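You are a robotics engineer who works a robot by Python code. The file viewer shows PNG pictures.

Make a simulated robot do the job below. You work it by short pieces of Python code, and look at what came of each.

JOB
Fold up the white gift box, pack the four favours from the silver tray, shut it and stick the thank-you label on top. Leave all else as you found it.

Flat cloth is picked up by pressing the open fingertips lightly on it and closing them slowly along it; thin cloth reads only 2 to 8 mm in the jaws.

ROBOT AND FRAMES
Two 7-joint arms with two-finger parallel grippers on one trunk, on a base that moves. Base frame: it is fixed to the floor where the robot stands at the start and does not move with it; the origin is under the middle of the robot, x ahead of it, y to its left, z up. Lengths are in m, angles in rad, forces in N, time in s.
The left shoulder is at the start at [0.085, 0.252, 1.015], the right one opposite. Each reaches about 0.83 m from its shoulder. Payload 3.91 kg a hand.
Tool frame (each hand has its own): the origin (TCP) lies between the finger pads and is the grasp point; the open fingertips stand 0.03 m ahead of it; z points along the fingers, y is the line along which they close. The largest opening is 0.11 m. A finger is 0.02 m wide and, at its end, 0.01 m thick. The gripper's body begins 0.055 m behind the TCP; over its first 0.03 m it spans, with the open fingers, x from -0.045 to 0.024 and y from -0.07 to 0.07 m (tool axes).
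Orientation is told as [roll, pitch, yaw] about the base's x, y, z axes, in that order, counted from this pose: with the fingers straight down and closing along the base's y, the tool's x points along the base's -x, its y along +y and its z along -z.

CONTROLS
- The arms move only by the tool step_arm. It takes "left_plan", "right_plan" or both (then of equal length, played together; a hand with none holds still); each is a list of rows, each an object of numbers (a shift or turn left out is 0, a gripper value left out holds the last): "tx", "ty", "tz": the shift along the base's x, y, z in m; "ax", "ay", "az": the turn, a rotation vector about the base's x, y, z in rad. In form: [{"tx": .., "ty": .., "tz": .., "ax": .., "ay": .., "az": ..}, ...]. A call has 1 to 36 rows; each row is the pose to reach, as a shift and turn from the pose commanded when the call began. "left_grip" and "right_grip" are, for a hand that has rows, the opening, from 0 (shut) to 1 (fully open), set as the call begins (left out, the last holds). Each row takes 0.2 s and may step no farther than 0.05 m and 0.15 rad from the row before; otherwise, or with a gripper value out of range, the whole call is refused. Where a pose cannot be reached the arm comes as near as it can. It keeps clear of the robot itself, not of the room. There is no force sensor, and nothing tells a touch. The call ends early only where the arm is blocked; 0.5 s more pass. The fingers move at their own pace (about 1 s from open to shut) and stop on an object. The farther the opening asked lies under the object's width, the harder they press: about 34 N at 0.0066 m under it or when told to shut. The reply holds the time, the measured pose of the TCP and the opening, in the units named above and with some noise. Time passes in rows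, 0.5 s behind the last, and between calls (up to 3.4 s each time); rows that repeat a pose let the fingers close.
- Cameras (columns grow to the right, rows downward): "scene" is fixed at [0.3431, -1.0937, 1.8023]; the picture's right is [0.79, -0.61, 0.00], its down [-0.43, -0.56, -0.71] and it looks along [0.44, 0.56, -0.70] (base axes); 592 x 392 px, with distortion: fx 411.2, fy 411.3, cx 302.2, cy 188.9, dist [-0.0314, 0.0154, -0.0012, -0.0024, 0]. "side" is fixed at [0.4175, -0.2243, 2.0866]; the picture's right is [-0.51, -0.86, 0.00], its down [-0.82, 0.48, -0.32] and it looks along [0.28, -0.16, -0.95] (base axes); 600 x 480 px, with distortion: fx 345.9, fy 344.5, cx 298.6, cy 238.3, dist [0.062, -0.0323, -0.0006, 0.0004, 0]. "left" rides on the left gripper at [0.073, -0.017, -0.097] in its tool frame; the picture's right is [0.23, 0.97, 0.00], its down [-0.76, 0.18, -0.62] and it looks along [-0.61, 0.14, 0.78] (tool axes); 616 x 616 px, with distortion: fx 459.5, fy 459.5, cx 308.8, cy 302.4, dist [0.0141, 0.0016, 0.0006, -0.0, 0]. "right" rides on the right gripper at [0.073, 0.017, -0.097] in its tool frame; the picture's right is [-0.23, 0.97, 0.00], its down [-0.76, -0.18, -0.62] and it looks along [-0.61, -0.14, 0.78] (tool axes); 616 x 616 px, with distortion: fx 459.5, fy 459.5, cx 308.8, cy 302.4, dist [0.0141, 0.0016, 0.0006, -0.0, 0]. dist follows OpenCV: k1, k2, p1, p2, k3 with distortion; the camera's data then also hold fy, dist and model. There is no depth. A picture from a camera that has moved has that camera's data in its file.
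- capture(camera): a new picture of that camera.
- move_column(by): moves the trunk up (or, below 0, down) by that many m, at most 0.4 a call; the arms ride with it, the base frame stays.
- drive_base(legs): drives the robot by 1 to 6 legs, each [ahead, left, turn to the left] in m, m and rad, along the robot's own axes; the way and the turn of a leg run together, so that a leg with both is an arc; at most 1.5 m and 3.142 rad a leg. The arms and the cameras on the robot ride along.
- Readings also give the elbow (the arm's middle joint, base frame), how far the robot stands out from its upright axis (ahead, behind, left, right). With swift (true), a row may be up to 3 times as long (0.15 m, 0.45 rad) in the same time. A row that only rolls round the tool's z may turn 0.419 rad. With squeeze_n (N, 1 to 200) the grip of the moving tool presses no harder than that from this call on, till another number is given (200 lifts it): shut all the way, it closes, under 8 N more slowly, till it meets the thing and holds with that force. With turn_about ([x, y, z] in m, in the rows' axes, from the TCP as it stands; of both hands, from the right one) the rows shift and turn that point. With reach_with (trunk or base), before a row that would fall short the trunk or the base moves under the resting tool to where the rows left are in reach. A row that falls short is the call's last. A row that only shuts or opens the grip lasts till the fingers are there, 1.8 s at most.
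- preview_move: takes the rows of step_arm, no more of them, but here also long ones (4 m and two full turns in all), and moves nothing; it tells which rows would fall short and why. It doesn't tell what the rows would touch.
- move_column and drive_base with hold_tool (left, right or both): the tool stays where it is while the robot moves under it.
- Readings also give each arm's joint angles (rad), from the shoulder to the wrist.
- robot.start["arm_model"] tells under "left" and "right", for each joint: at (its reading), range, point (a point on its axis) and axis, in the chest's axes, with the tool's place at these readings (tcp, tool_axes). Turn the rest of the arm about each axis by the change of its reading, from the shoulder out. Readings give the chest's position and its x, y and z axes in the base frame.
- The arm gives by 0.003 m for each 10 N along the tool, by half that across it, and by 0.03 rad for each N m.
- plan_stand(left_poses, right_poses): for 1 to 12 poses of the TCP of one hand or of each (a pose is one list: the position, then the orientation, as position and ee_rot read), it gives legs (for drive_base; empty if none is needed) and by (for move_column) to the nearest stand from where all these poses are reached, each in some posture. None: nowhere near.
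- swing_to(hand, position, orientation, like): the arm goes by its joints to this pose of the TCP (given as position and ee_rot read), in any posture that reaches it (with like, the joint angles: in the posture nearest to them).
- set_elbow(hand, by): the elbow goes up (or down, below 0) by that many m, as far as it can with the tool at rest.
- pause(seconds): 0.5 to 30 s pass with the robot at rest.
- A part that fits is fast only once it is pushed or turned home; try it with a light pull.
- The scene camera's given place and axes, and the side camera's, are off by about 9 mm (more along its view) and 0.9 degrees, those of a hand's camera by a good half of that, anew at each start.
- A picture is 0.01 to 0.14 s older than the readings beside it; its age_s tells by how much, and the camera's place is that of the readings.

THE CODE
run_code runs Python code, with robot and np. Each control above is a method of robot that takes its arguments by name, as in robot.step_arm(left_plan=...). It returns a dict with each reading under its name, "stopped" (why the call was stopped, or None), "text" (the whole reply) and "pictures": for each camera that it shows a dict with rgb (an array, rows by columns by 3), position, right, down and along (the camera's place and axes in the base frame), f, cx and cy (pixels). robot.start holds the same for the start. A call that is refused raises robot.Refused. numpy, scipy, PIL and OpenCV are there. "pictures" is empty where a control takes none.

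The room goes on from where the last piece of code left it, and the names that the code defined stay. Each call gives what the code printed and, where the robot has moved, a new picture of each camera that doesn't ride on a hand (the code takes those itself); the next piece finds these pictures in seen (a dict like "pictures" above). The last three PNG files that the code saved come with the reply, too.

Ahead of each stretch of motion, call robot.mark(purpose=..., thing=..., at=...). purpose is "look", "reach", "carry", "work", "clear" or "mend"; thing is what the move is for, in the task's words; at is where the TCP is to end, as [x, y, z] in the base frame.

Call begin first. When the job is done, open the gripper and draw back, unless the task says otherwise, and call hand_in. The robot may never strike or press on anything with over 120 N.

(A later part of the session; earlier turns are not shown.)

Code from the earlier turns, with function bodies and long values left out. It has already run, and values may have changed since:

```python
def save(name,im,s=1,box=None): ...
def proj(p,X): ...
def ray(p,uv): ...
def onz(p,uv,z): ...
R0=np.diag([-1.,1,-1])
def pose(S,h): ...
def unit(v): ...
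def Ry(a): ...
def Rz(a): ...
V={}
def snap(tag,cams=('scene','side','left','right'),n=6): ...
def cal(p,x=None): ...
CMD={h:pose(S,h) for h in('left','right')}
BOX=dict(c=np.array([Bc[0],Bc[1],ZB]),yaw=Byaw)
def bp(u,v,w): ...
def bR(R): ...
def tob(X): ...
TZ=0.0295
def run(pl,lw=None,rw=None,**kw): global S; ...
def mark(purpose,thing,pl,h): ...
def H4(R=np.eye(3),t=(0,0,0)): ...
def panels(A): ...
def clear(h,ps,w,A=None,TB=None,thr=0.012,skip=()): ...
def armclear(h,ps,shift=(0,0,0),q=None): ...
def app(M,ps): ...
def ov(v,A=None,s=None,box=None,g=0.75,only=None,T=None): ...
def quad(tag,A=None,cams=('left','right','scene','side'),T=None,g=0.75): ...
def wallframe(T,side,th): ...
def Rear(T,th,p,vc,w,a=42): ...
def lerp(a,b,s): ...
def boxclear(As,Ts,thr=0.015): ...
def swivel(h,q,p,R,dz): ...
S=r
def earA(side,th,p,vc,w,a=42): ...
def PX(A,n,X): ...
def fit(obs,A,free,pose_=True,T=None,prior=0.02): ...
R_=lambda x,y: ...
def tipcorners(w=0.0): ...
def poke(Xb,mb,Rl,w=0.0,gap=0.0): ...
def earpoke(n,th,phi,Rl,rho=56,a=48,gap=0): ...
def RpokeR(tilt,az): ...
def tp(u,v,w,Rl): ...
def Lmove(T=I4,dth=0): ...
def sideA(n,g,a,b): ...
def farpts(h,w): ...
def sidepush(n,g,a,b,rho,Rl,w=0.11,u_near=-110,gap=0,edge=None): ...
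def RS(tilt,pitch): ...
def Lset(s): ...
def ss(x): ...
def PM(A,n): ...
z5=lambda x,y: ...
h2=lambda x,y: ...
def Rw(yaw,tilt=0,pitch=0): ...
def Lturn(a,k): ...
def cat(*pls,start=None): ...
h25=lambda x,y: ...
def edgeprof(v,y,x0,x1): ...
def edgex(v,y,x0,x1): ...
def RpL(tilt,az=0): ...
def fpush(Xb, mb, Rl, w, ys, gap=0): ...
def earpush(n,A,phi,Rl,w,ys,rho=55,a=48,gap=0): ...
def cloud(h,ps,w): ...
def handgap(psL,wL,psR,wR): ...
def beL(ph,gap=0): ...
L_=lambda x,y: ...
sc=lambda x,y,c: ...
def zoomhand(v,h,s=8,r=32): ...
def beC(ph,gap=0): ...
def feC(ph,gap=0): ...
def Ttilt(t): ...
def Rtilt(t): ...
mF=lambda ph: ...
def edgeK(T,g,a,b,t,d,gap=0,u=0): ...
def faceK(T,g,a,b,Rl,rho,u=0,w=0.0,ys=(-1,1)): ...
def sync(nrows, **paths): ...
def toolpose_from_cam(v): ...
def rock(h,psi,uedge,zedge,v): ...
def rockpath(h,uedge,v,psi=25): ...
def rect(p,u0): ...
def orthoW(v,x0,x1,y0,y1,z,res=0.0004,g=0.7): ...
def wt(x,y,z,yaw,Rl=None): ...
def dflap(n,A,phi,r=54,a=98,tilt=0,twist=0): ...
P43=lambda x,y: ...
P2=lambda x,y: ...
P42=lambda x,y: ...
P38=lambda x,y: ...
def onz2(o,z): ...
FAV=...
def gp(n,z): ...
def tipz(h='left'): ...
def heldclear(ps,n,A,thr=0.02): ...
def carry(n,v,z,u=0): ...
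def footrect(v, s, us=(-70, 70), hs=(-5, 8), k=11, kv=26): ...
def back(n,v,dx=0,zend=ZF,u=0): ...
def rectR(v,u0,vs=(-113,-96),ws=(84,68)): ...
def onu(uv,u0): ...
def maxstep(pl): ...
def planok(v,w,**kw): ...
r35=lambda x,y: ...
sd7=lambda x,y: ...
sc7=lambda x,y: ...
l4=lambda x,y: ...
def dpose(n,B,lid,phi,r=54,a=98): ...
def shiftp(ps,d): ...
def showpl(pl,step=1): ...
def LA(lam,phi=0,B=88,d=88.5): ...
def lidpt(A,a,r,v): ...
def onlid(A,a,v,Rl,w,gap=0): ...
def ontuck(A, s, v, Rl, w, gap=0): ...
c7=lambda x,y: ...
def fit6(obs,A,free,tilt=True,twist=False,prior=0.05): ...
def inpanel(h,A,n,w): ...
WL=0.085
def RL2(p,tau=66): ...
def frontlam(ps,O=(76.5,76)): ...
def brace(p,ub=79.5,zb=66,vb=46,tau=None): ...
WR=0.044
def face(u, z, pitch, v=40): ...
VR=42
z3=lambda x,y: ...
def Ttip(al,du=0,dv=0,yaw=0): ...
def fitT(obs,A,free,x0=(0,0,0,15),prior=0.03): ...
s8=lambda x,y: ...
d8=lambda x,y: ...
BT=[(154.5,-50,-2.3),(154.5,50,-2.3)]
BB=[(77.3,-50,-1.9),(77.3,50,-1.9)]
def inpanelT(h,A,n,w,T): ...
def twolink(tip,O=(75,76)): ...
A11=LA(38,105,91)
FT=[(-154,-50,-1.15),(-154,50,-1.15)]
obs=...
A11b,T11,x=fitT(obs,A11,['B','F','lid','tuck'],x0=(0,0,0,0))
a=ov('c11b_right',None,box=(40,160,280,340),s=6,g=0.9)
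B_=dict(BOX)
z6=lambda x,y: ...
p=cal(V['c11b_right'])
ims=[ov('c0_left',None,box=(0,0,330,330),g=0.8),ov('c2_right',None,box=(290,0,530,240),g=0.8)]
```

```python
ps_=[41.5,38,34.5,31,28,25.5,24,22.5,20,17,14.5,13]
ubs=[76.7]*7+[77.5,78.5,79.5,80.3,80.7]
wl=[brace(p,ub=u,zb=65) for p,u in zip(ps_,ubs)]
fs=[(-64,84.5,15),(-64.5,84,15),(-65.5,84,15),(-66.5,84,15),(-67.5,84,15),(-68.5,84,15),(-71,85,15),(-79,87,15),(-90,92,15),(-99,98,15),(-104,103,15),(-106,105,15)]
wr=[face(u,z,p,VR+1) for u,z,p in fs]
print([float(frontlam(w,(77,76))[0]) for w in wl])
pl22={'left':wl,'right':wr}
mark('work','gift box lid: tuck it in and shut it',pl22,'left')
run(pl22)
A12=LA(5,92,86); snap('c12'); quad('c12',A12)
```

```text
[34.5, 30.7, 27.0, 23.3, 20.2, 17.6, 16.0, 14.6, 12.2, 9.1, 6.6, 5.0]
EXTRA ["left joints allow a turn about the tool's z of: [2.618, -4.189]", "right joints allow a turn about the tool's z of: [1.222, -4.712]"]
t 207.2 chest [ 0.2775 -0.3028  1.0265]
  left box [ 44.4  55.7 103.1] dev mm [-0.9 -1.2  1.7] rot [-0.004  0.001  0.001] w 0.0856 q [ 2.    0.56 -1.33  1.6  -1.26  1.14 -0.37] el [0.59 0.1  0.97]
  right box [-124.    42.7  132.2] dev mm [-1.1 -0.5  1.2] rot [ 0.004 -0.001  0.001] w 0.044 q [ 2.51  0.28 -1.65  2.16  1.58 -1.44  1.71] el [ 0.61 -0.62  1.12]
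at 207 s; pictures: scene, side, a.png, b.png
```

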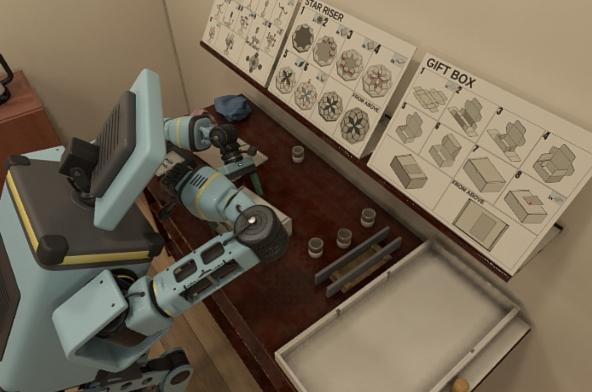

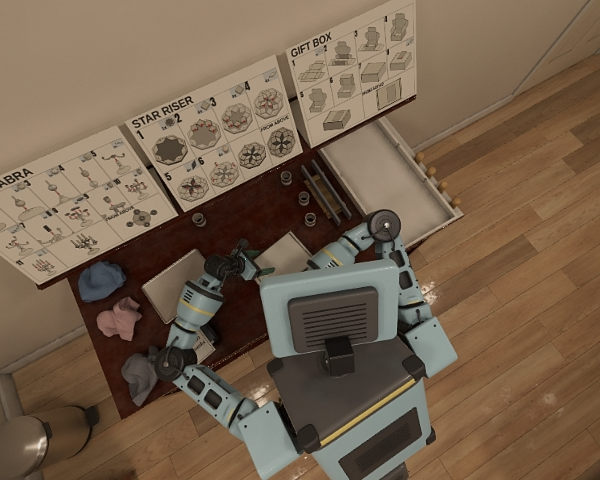

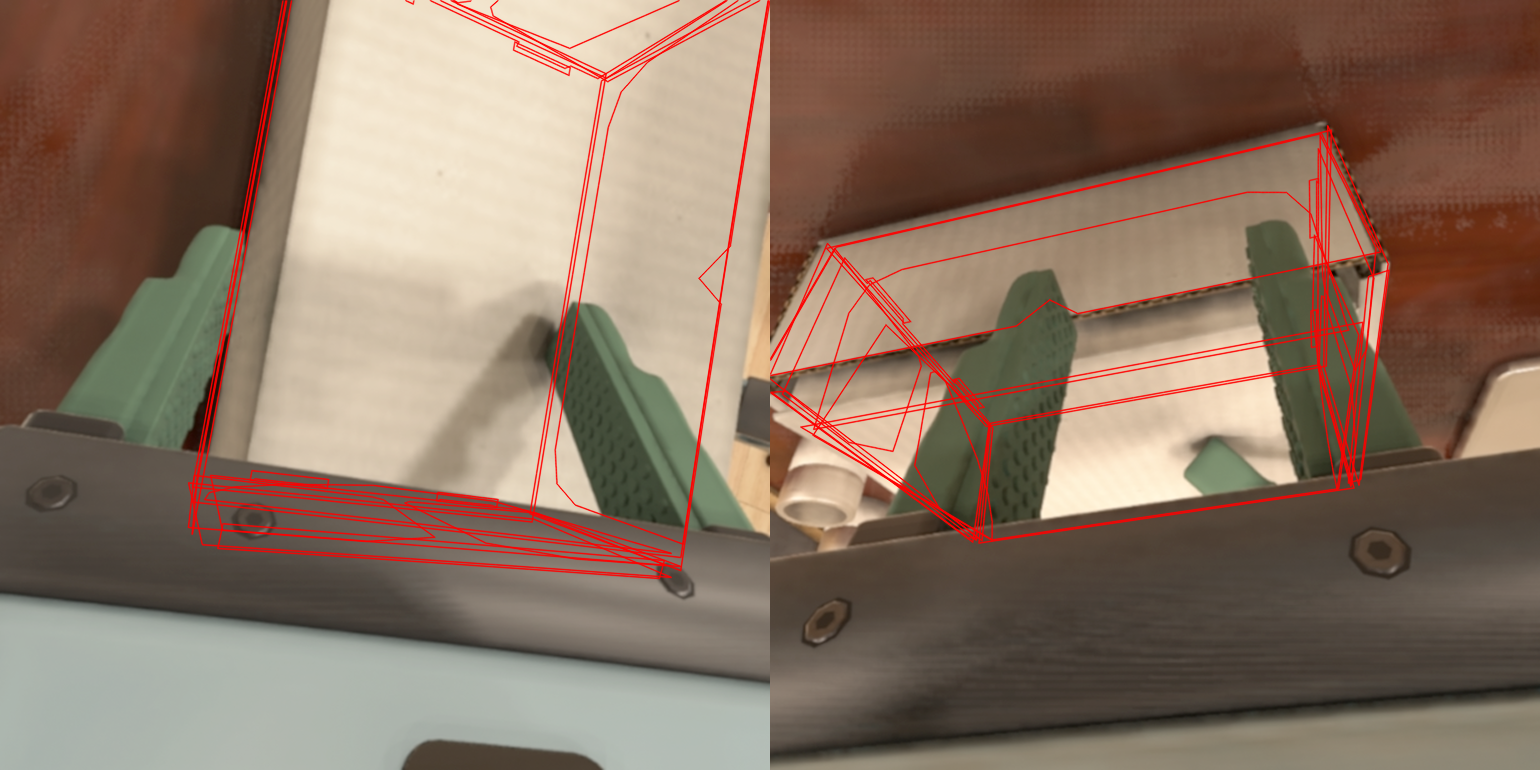

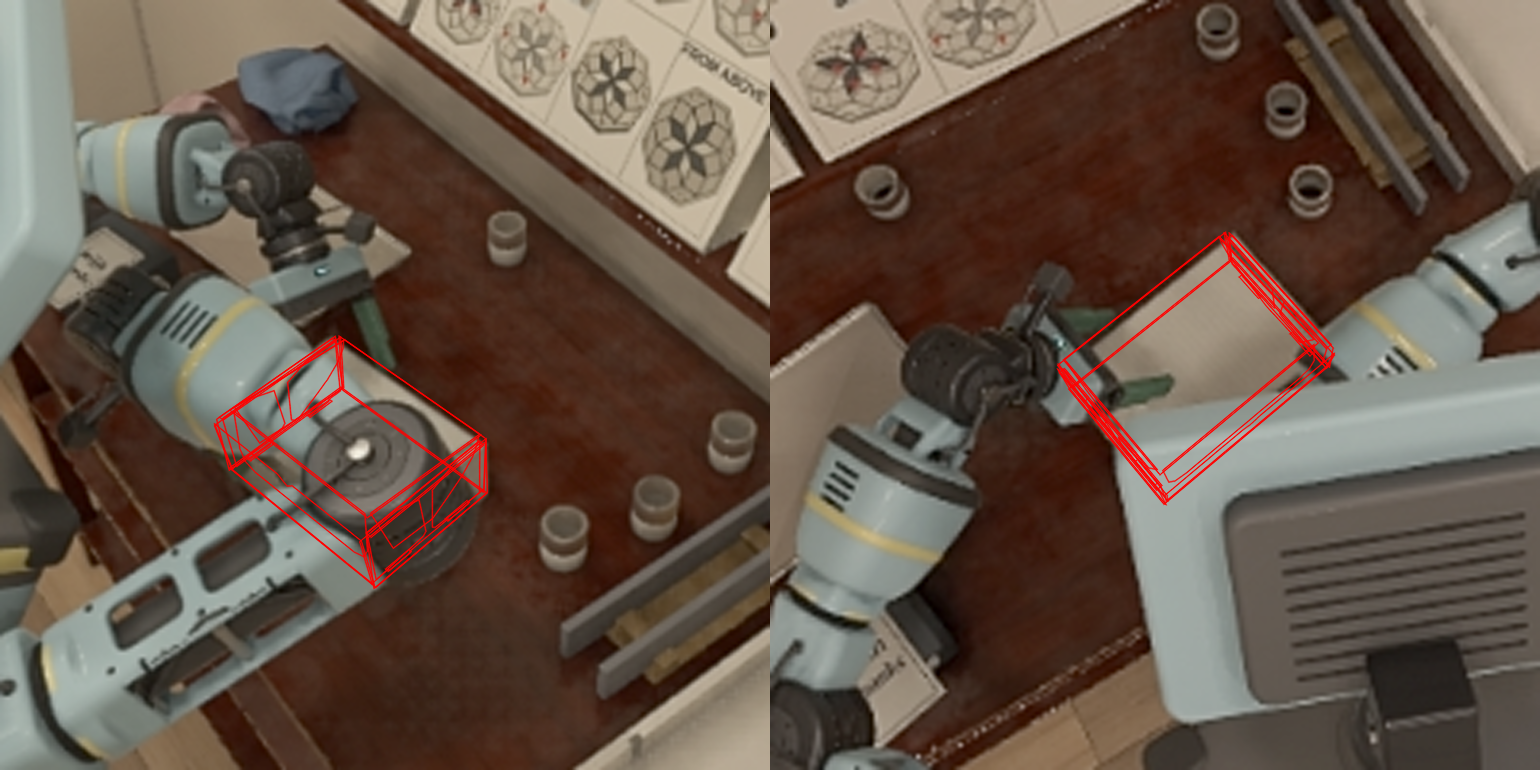

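```python
snap('c12b',('right',),16)
a=ov('c12b_right',None,box=(0,80,520,440),s=3,g=0.9); save('a.png',a)
save('b.png',ov('c12_left',None))
```

```text
at 207 s; pictures: a.png, b.png
```

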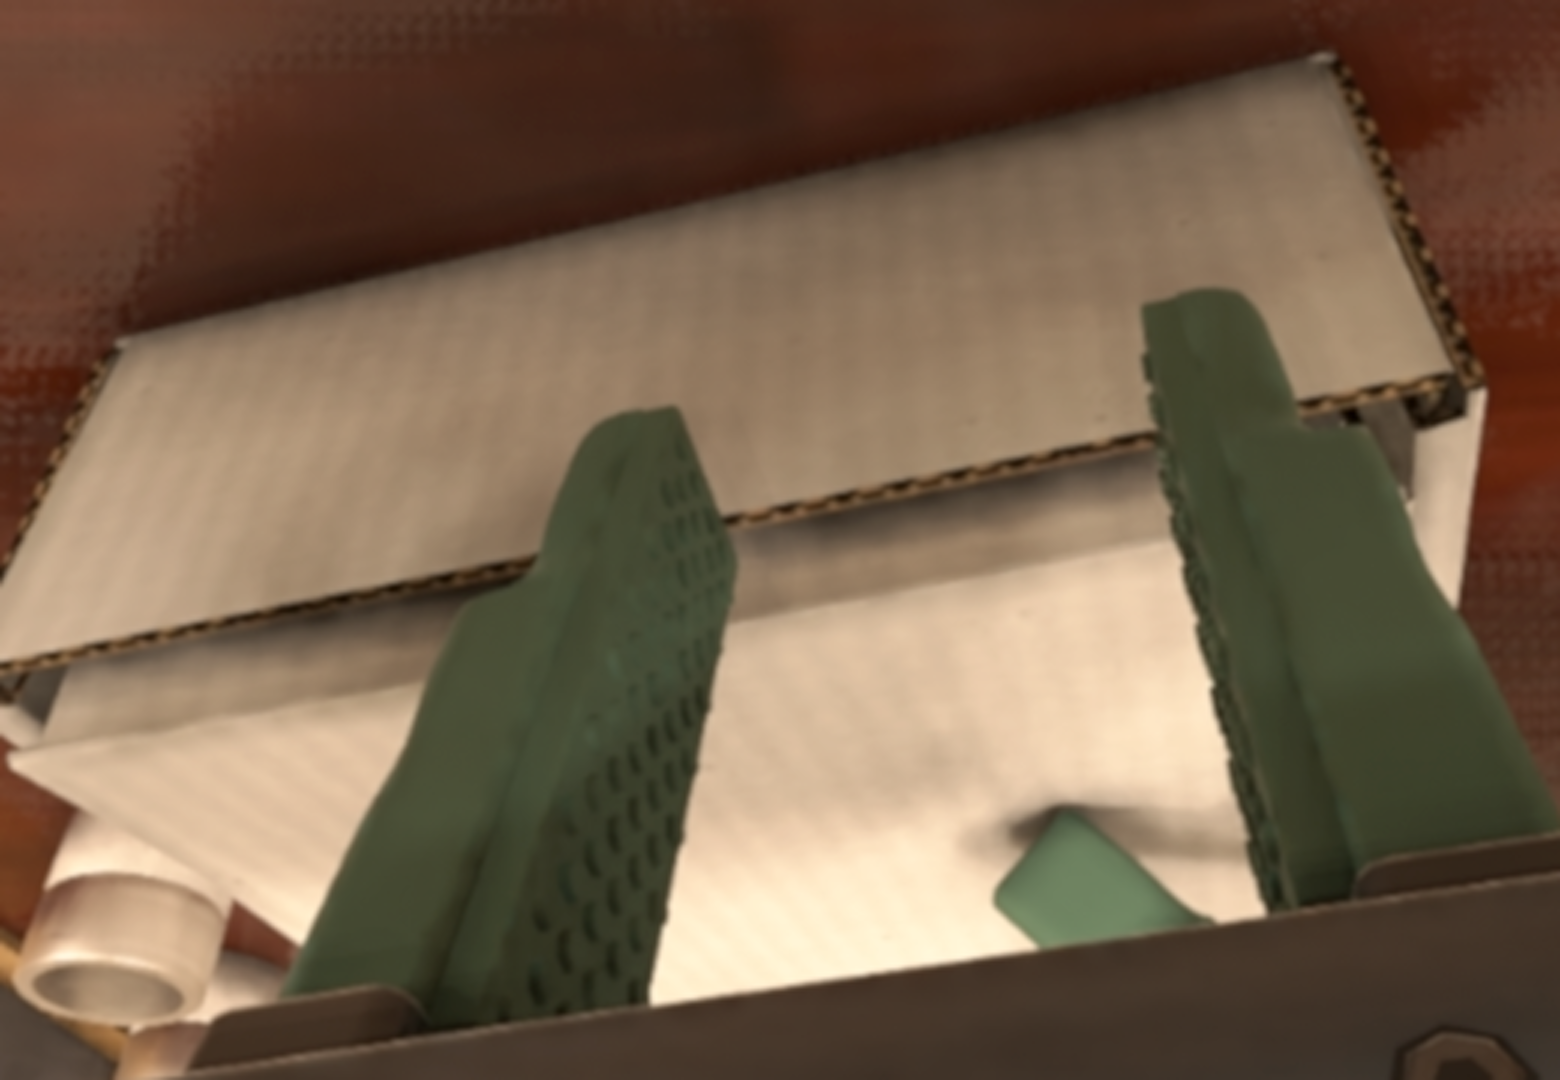

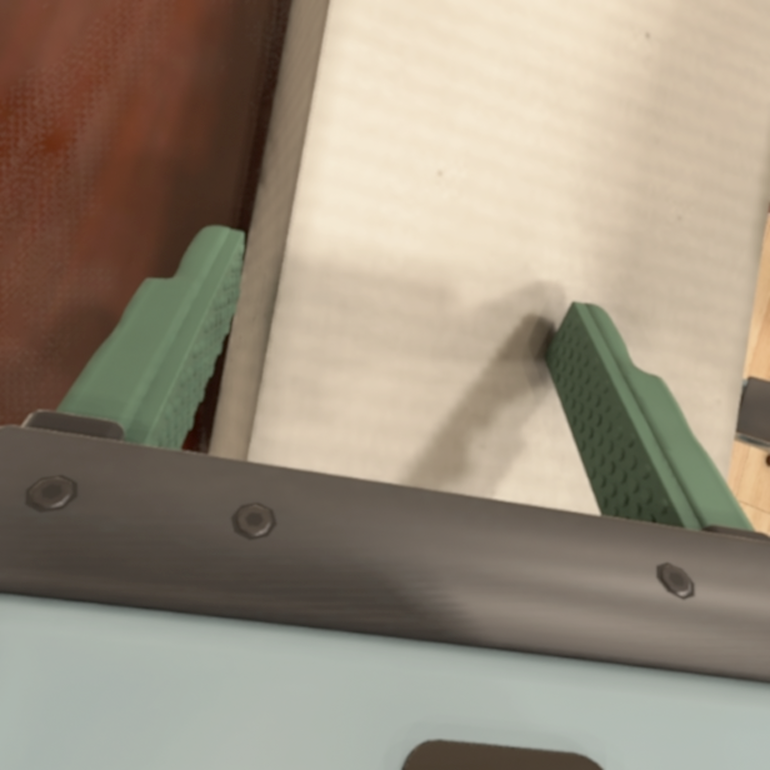

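```python
zz=lambda x,y: np.array([(x+.5)/3-.5,80+(y+.5)/3-.5]); FB=[(-77.3,-50,-1.9),(-77.3,50,-1.9)]; LT=[(304.8,-50,-2.0),(304.8,50,-2.0)]
obs=[('c12_left',L_(328,5),'B',*BT),('c12_left',L_(248,455),'B',*BT),('c12_left',L_(292,5),'base',*BB),('c12_left',L_(212,445),'base',*BB),
('c12_left',L_(768,215),'lid',*LT),('c12_left',L_(730,470),'lid',*LT),
('c12b_right',zz(100,648),'F',*FT),('c12b_right',zz(1400,389),'F',*FT),
('c12b_right',zz(200,323),'base',*FB),('c12b_right',zz(1250,72),'base',*FB),
('c12b_right',zz(100,737),'lid',*LT),('c12b_right',zz(1150,543),'lid',*LT),('c12b_right',zz(9,760),'lid',(304,-98.6,-2.0)),
('c12b_right',zz(1486,388),'oL',(-76.5,186.5,-2.3)),('c12b_right',zz(1335,54),'base',(-76.5,109.6,-2)),('c12b_right',zz(116,343),'base',(-76.5,-109.6,-2)),
('c12_side',sc(1230-770,232,'side'),'oR',(76.5,-186.5,-2.3))]
A12,T12,x=fitT(obs,LA(5,92,90),['B','F','lid'],x0=(0,0,0,0))
print('lambda',180-A12['B']-A12['lid']); print(panels(A12)['lid'].round(1), inpanelT('left',A12,'lid',WL,T12), inpanelT('left',A12,'B',WL,T12))
```

```text
du,dv,yaw,tilt [-3.  -1.1  0.3 -1. ] {'B': 93.4, 'F': 87.6, 'lid': 81.4} res [ 0.5  0.4  2.5  2.1  0.4  0.3  0.6 -0.6 -0.8 -1.3  0.5 -0.9 -1.6  0.5  0.5 -0.1  1.  -1.5  0.2 -0.3  1.8  0.8]
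lambda 5.199999999999989
[[ 71.8 -97.5  75.6]
 [-77.1 -97.5  89.1]
 [-77.1  97.5  89.1]
 [ 71.8  97.5  75.6]] [[ 76.2  45.7  -2.6]
 [ 74.8  31.1 -14.7]
 [-12.2  45.2   8.1]
 [-13.6  30.6  -4. ]] [[ 93.1  45.7  75.9]
 [104.9  31.1  72.7]
 [ 69.3  45.2  -9.9]
 [ 81.1  30.6 -13.1]]
at 207 s; pictures: none, as the robot has not moved
```

```python
wl=[brace(p,ub=u,zb=65) for p,u in zip([11.5,9.3,7.3,6.2,5.8],[81,81.6,82.2,82.6,82.7])]
print([float(frontlam(w,(72,76))[0]) for w in wl])
pl23={'left':wl}
mark('work','gift box lid: press it shut',pl23,'left')
run(pl23)
snap('c13',n=10)
a=ov('c13_right',None,box=(0,80,520,440),s=3,g=0.9); save('a.png',a)
save('b.png',np.concatenate([ov('c13_left',None),ov('c13_side',None,box=(235,210,335,310),g=0.7)],1))
```

```text
[3.7, 1.2, -1.0, -2.3, -2.8]
EXTRA ["left joints allow a turn about the tool's z of: [2.618, -4.363]"]
t 208.5 chest [ 0.276  -0.3031  1.0265]
  left box [ 41.7  57.2 105.6] dev mm [-1.6  0.2  8.9] rot [-0.019  0.014  0.002] w 0.0857 q [ 2.    0.59 -1.34  1.68 -1.35  1.08 -0.36] el [0.58 0.11 0.97]
  right box [-125.6   42.9  131.5] dev mm [-2.7 -0.6  0.5] rot [ 0.004 -0.001  0.001] w 0.044 q [ 2.51  0.28 -1.65  2.16  1.58 -1.44  1.71] el [ 0.61 -0.62  1.12]
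at 209 s; pictures: scene, side, a.png, b.png
```

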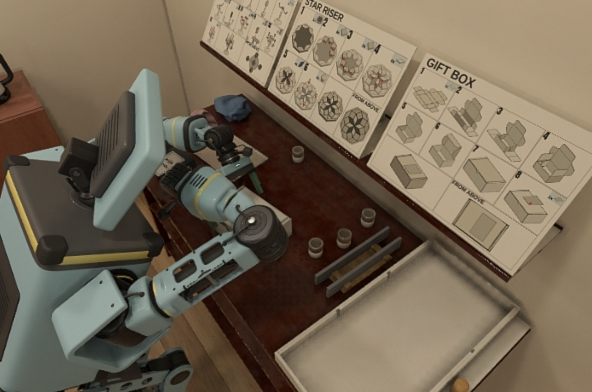

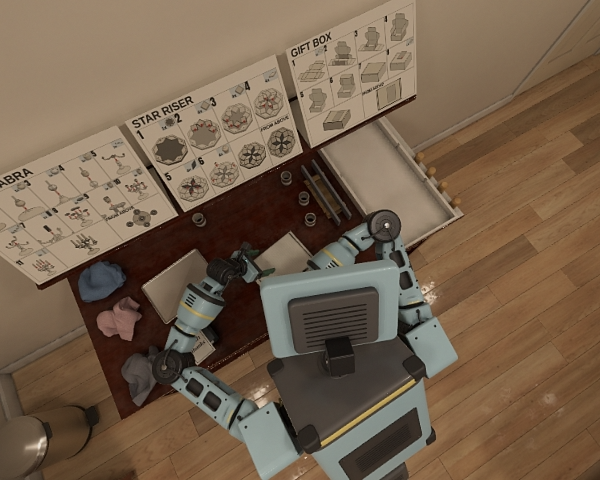

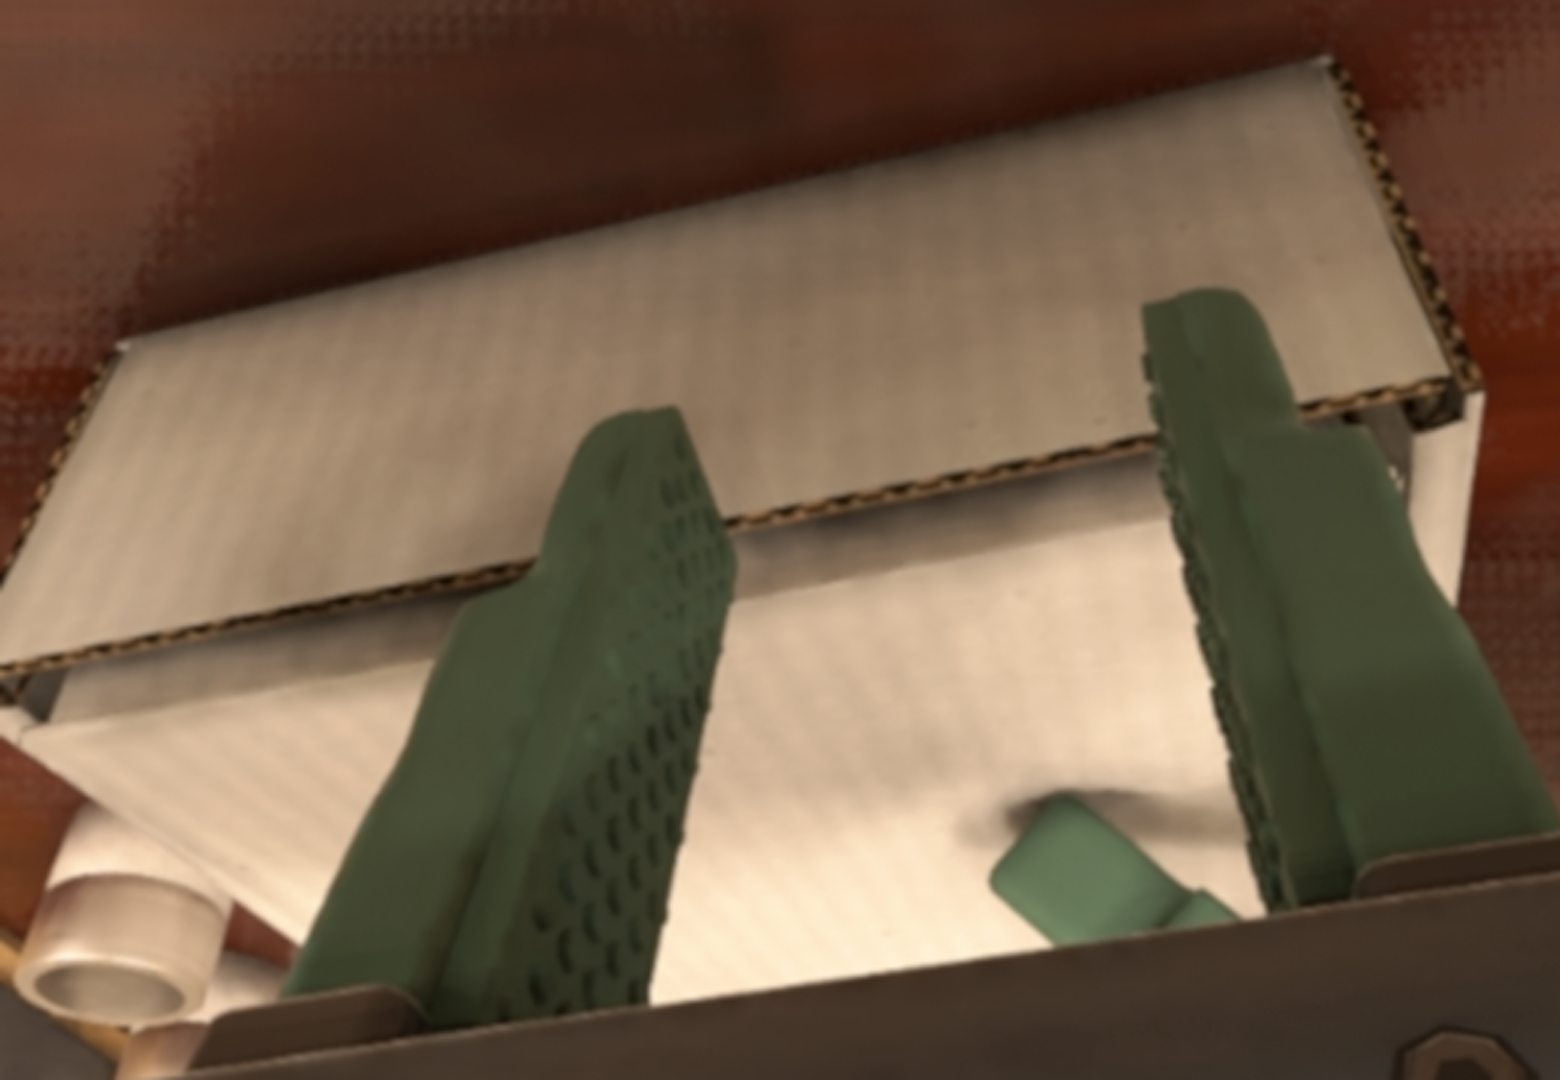

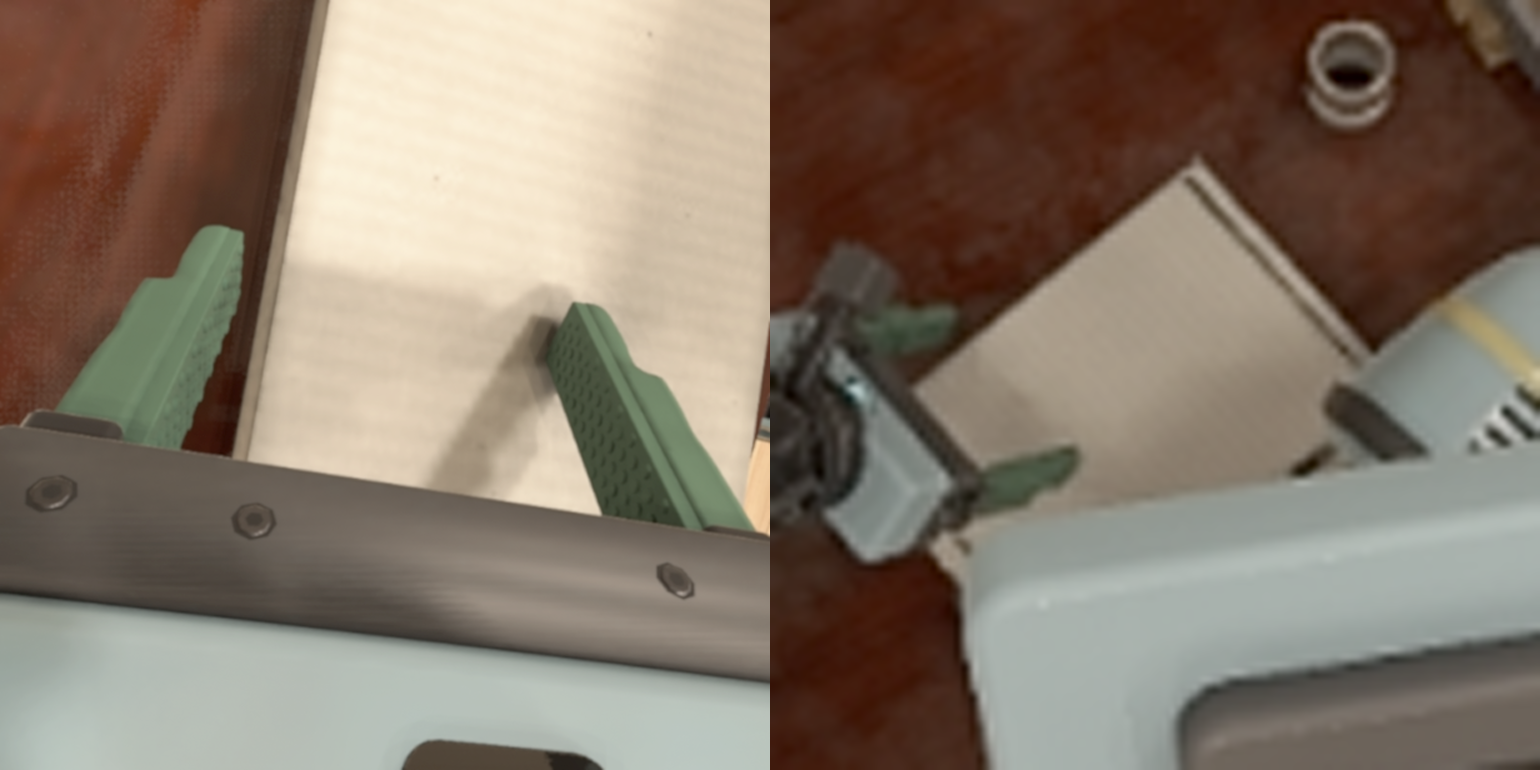

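```python
obs=[('c13_left',L_(327,5),'B',*BT),('c13_left',L_(246,455),'B',*BT),('c13_left',L_(314,5),'base',*BB),('c13_left',L_(232,452),'base',*BB),
('c13_left',L_(768,335),'lid',*LT),('c13_left',L_(747,480),'lid',*LT),
('c13_right',zz(100,650),'F',*FT),('c13_right',zz(1400,393),'F',*FT),
('c13_right',zz(200,326),'base',*FB),('c13_right',zz(1250,76),'base',*FB),
('c13_right',zz(100,716),'lid',*LT),('c13_right',zz(1150,522),'lid',*LT),('c13_right',zz(22,737),'lid',(304,-98.6,-2.0)),
('c13_right',zz(1484,392),'oL',(-76.5,186.5,-2.3)),('c13_right',zz(1333,58),'base',(-76.5,109.6,-2)),('c13_right',zz(117,346),'base',(-76.5,-109.6,-2)),
('c13_side',d8(1197,157),'oR',(76.5,-186.5,-2.3))]
A13,T13,x=fitT(obs,LA(4,92,92),['B','F','lid'],x0=(0,0,0,0))
fit6(obs,A13,['B','F','lid'],False)
print('lambda',180-A13['B']-A13['lid'],inpanelT('left',A13,'lid',WL,T13), inpanelT('left',A13,'B',WL,T13))
# notch outline from c11b, on the plane of the front wall
p=cal(V['c11b_right']); MF=T11@PM(A11b,'F'); Mi=np.linalg.inv(MF)
for uv in((572,460),(610,385),(700,315),(800,280),(875,277),(935,305),(952,355)):
    r=unit(ray(p,z6(*uv))[0]); o=Mi@np.r_[tob(p['position']),1]; d=Mi[:3,:3]@(r@Rz(BOX['yaw'])); t=(-1.15-o[2])/d[2]; X=o[:3]+t*d; print('notch v %.1f depth %.1f'%(X[1],X[0]+154))
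```

```text
du,dv,yaw,tilt [-1.9 -0.9  0.1 -0.1] {'B': 92.0, 'F': 88.3, 'lid': 84.6} res [ 0.6  0.7  1.4  1.1  0.3 -0.   0.2 -0.2 -1.1 -0.7  0.3 -0.8 -1.6  0.2 -0.  -0.3  0.8 -0.6  0.2 -0.7 -0.3  0.2]
du,dv,yaw,roll,pitch,dz,twist [-1.9 -0.9  0.1 -0.  -0.   0.  -0. ] {'B': np.float64(91.9), 'F': np.float64(88.4), 'lid': np.float64(84.7)} res [ 0.6  0.7  1.5  1.2  0.3 -0.   0.2 -0.2 -1.1 -0.7  0.3 -0.8 -1.6  0.2 -0.  -0.3  0.8 -0.6  0.2 -0.7 -0.3  0.2] cost 5.6
lambda 3.4000000000000057 [[ 78.   46.6  -0.8]
 [ 77.3  32.3 -13.3]
 [-10.9  46.5   4.3]
 [-11.6  32.2  -8.1]] [[ 87.3  46.6  78.6]
 [ 99.6  32.3  76.7]
 [ 73.9  46.5  -9.4]
 [ 86.2  32.2 -11.3]]
notch v -11.5 depth -0.3
notch v -10.5 depth 5.4
notch v -6.1 depth 9.9
notch v -0.4 depth 11.1
notch v 4.1 depth 9.9
notch v 8.0 depth 6.2
notch v 9.5 depth 1.7
at 209 s; pictures: none, as the robot has not moved
```

```python
BOX['c']=bp(-1.9,-0.9,0); BOX['yaw']+=0.1
RN=Rw(0,0,18)@np.eye(3); RN=Ry(-18)@Rz(18)@R0
def notch(u,z,v=-0.7,Rl=RN):
    s=-np.sign(Rl[1,1]); return tp(*(np.array([u,v,z])-Rl@np.array([-9.5,s*(WR*500+4),0])),Rl)
g=notch(-87,70.5); print(tob(g[0]))
pL=(CMD['left'][0]+np.array([0,0,0.0033]),CMD['left'][1])
plR=planok(0.014,0.07,right=[notch(-102,84,3),g]); n=len(plR['right'])
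plL=sync([3,n-3],left=[pL,pL])
pl24={'right':plR['right'],'left':plL['left']}
A13={**A13,'tuck':92}
clear('right',pl24['right'],WR,A13,thr=0.012); handgap([pL],0.078,pl24['right'],WR); armclear('right',pl24['right']); print(n)
clear('right',[notch(-73,68.5)],WR,A13,thr=0.012)
mark('mend','thumb notch of the gift box: free the tuck flap from the mints',pl24,'right')
run(pl24,lw=0.0775)
snap('c14',n=10)
save('a.png',ov('c14_right',None,box=(0,80,520,440),s=3,g=0.9))
save('b.png',np.concatenate([ov('c14_left',None),ov('c14_right',A13)],1))
```

```text
[-112.35     21.0918   93.2814]
right close: f--F 8@6, f--tuck 11@6
hand gap 79 ('body', 'body', 0)
right arm: {} maxerr 0.0002
    0 [ 2.51  0.29 -1.66  2.17  1.56 -1.44  1.67] el [ 0.6  -0.62  1.12] wr [ 0.55 -0.32  1.07]
    1 [ 2.5   0.29 -1.67  2.19  1.54 -1.43  1.63] el [ 0.6  -0.62  1.12] wr [ 0.55 -0.32  1.07]
    2 [ 2.5   0.31 -1.68  2.21  1.52 -1.43  1.57] el [ 0.6  -0.63  1.11] wr [ 0.54 -0.33  1.06]
    3 [ 2.49  0.32 -1.7   2.23  1.49 -1.42  1.51] el [ 0.6  -0.63  1.11] wr [ 0.54 -0.33  1.06]
    4 [ 2.49  0.33 -1.72  2.25  1.46 -1.41  1.46] el [ 0.6  -0.63  1.11] wr [ 0.54 -0.34  1.05]
    6 [ 2.46  0.34 -1.75  2.22  1.42 -1.39  1.42] el [ 0.61 -0.64  1.1 ] wr [ 0.55 -0.34  1.04]
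7
right close: f--tuck 0@0, f--F 0@0, f--lid 2@0, f+-F 10@0
EXTRA ["left joints allow a turn about the tool's z of: [2.618, -4.363]", "right joints allow a turn about the tool's z of: [1.571, -4.363]"]
t 210.9 chest [ 0.2762 -0.3031  1.0264]
  left box [ 42.6  56.8 106.8] dev mm [-2.4 -1.2  6.8] rot [-0.012  0.01  -0.   ] w 0.0782 q [ 2.01  0.59 -1.34  1.69 -1.36  1.08 -0.35] el [0.58 0.11 0.97]
  right box [-112.8   21.6   95.1] dev mm [-0.6  0.4  1.8] rot [-0.001 -0.002  0.003] w 0.044 q [ 2.45  0.34 -1.74  2.22  1.42 -1.4   1.41] el [ 0.61 -0.64  1.09]
at 211 s; pictures: scene, side, a.png, b.png
```

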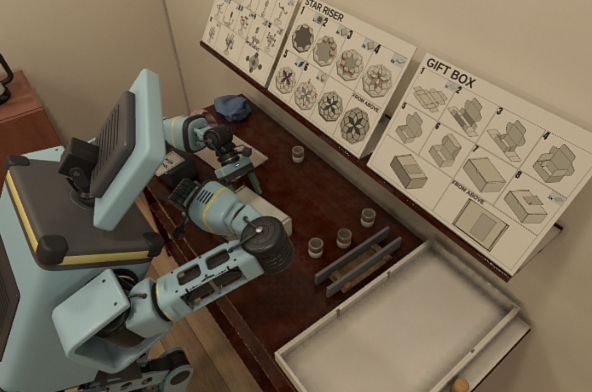

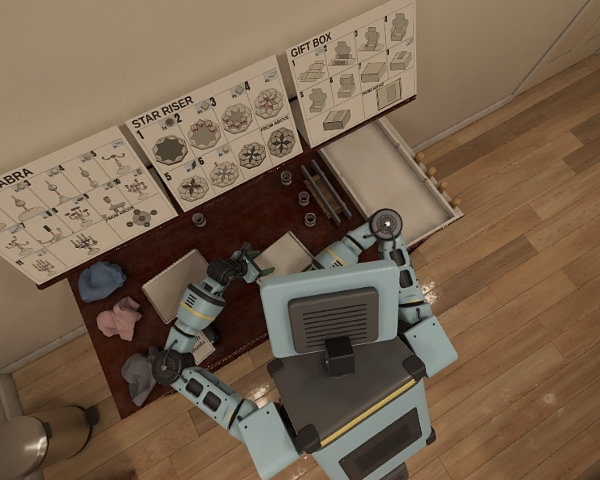

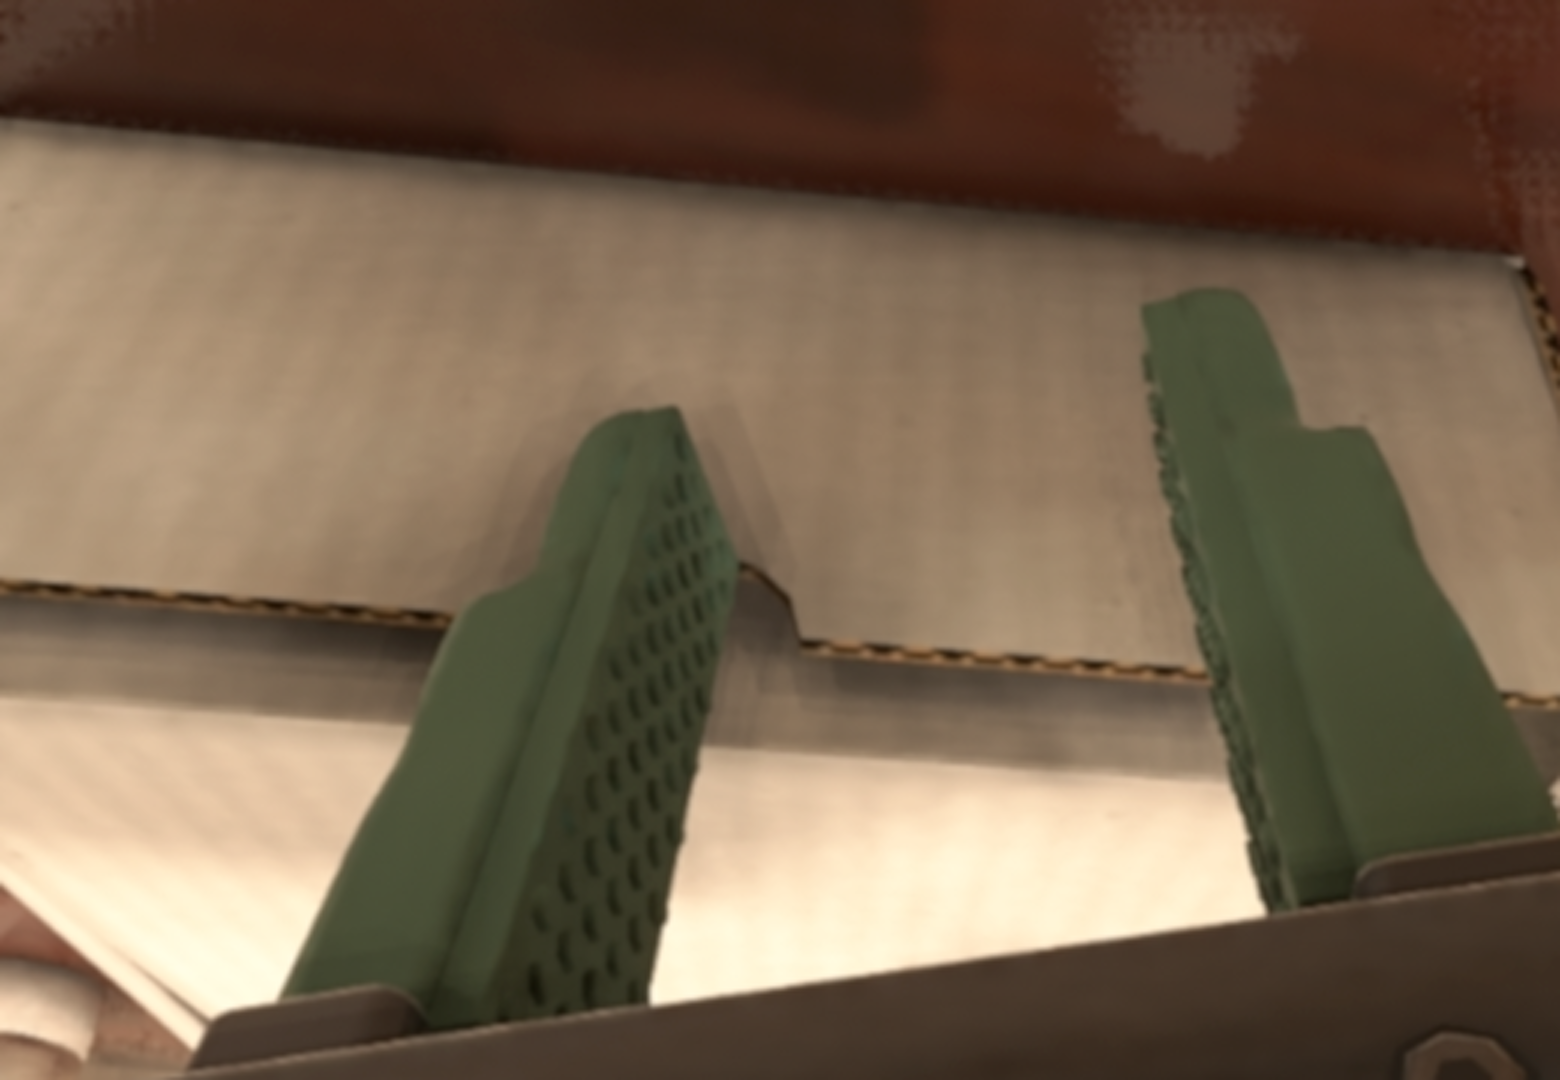

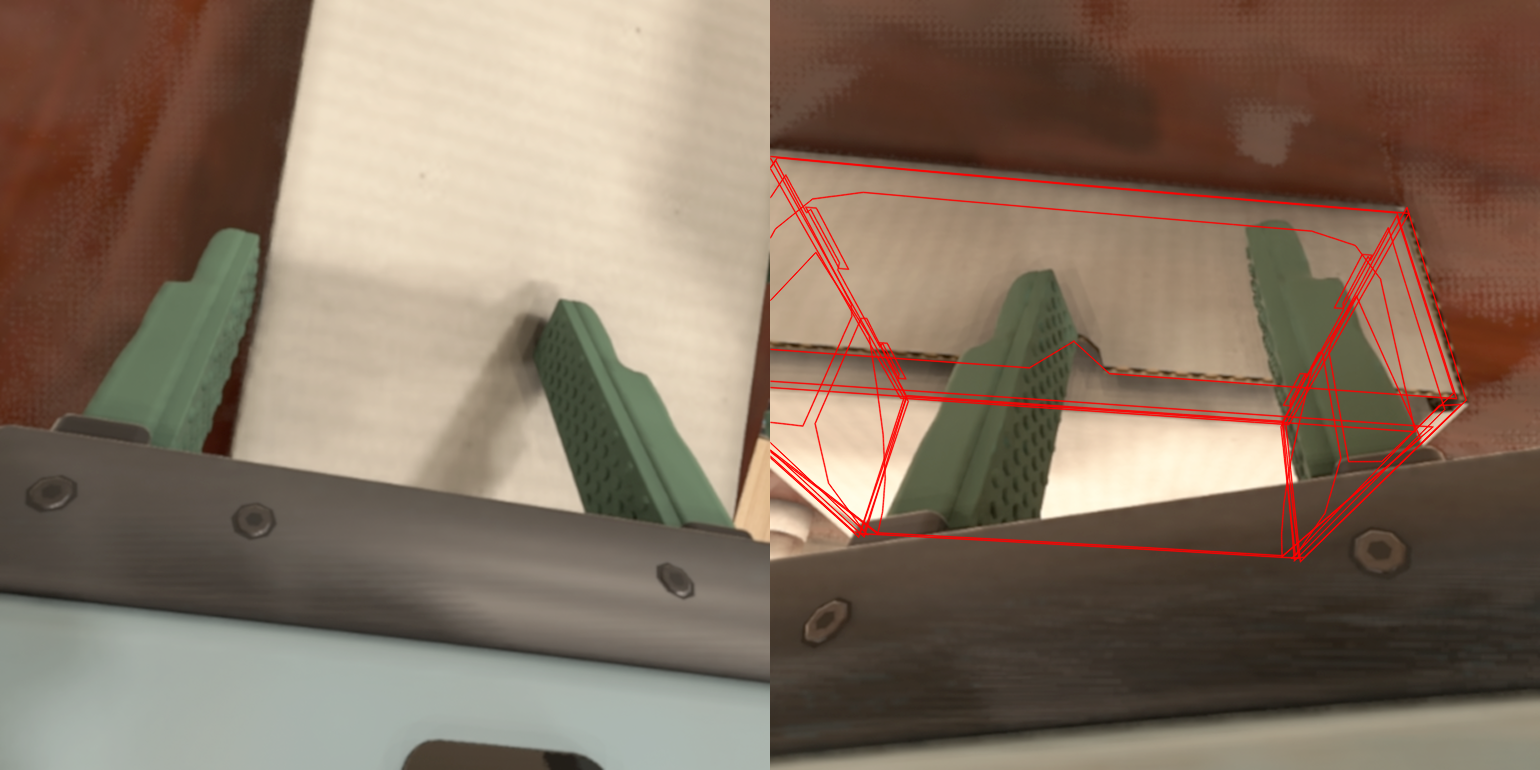

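```python
obs=[('c14_left',L_(314,5),'B',*BT),('c14_left',L_(232,455),'B',*BT),
('c14_left',L_(768,295),'lid',*LT),('c14_left',L_(737,500),'lid',*LT),
('c14_right',zz(100,590),'F',*FT),('c14_right',zz(1150,673),'F',*FT),('c14_right',zz(803,648),'F',(-154,10.4,-1.15)),
('c14_right',zz(100,122),'base',*FB),('c14_right',zz(1400,247),'base',*FB),
('c14_right',zz(100,705),'lid',*LT),('c14_right',zz(1150,779),'lid',*LT),
('c14_right',R_(1467,404),'oL',(-76.5,186.5,-2.3)),('c14_right',zz(1522,258),'base',(-76.5,109.6,-2))]
x=fit6(obs,A13,['B','F','lid'],False); A14={**A13,'B':x[7],'F':x[8],'lid':x[9]}; T14=H4(Rz(x[2]),(x[0],x[1],0))
print('lambda',180-A14['B']-A14['lid'],inpanelT('left',A14,'lid',0.0782,T14), inpanelT('left',A14,'B',0.0782,T14))
p,R=pose(S,'right'); C=np.array([[xx,s*(WR/2+yy),TZ] for s in(1,-1) for xx in(-.0095,) for yy in(0,0.008)])@R.T+p
print((tob(C)@np.linalg.inv(T14)[:3,:3].T+np.linalg.inv(T14)[:3,3]).round(1)); print(proj(cal(V['c14_right']),C[2]),proj(cal(V['c14_right']),C[0]),zz(738,562))
print(panels(A14)['tuck'][[0,3]].round(1),panels(A14)['F'][1].round(1))
```

```text
du,dv,yaw,roll,pitch,dz,twist [-0.7 -2.  -0.4  0.   0.  -0.  -0. ] {'B': np.float64(90.1), 'F': np.float64(88.3), 'lid': np.float64(86.5)} res [-0.   0.3  0.  -0.3  0.3 -0.1 -0.4 -0.2  0.  -0.1 -0.2 -0.1 -0.4 -0.3  0.8  0.5] cost 0.9
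lambda 3.4595988392524504 [[ 77.6  47.6  -1.1]
 [ 76.9  33.2 -13.4]
 [ -4.5  47.9   3.2]
 [ -5.2  33.5  -9.1]] [[85.  47.6 78.5]
 [97.3 33.2 77. ]
 [75.7 47.9 -3.2]
 [88.  33.5 -4.7]]
[[-101.1   46.8   67.7]
 [-103.6   54.4   67. ]
 [ -87.8    5.1   72. ]
 [ -85.4   -2.5   72.8]]
[[250.8285 266.4019]] [[390.0263 239.1862]] [245.6667 267.    ]
[[-71.7 -93.   85.8]
 [-73.5 -73.   12.9]] [ -77.6 -105.    76.4]
at 211 s; pictures: none, as the robot has not moved
```

```python
BOX['c']=bp(-0.7,-1.7,0); BOX['yaw']-=0.3
def rotabout(ps,X,Rb):
    Rw_=bR(Rb)@Rz(-BOX['yaw']); c=bp(*X); return (c+Rw_@(ps[0]-c),Rw_@ps[1])
L1=rotabout(CMD['left'],(-3,48,78),Ry(6)); L1=(L1[0]+np.array([0,0,0.0008]),L1[1])
wl=[rotabout(CMD['left'],(-3,48,78),Ry(2.5)),rotabout(CMD['left'],(-3,48,78),Ry(5))]+[L1]*7
wr=[notch(u,z) for u,z in((-85,69.5),(-82,69),(-78.5,68.8),(-75,68.6),(-71.5,68.4),(-68,68.1),(-65,67.8),(-63,67.6),(-62,67.5))]
pl25={'left':wl,'right':wr}
mark('mend','tuck flap: nudge the mints back with its edge',pl25,'right')
run(pl25)
snap('c15',n=10)
save('a.png',ov('c15_right',None,box=(0,80,520,440),s=3,g=0.9))
save('b.png',np.concatenate([ov('c15_left',None),ov('c15_right',{**A14,'tuck':92})],1))
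```

```text
EXTRA ["left joints allow a turn about the tool's z of: [2.618, -4.189]", "right joints allow a turn about the tool's z of: [1.745, -4.363]"]
t 213.1 chest [ 0.2754 -0.3023  1.0255]
  left box [ 49.1  61.3 102.5] dev mm [1.1 2.1 6.9] rot [-0.011 -0.002  0.016] w 0.0782 q [ 2.    0.58 -1.34  1.61 -1.28  1.11 -0.37] el [0.58 0.11 0.97]
  right box [-92.8  20.5  93.6] dev mm [-5.3 -1.5  3.3] rot [-0.012  0.008 -0.009] w 0.0439 q [ 2.46  0.33 -1.76  2.15  1.44 -1.38  1.36] el [ 0.61 -0.63  1.1 ]
at 213 s; pictures: scene, side, a.png, b.png
```

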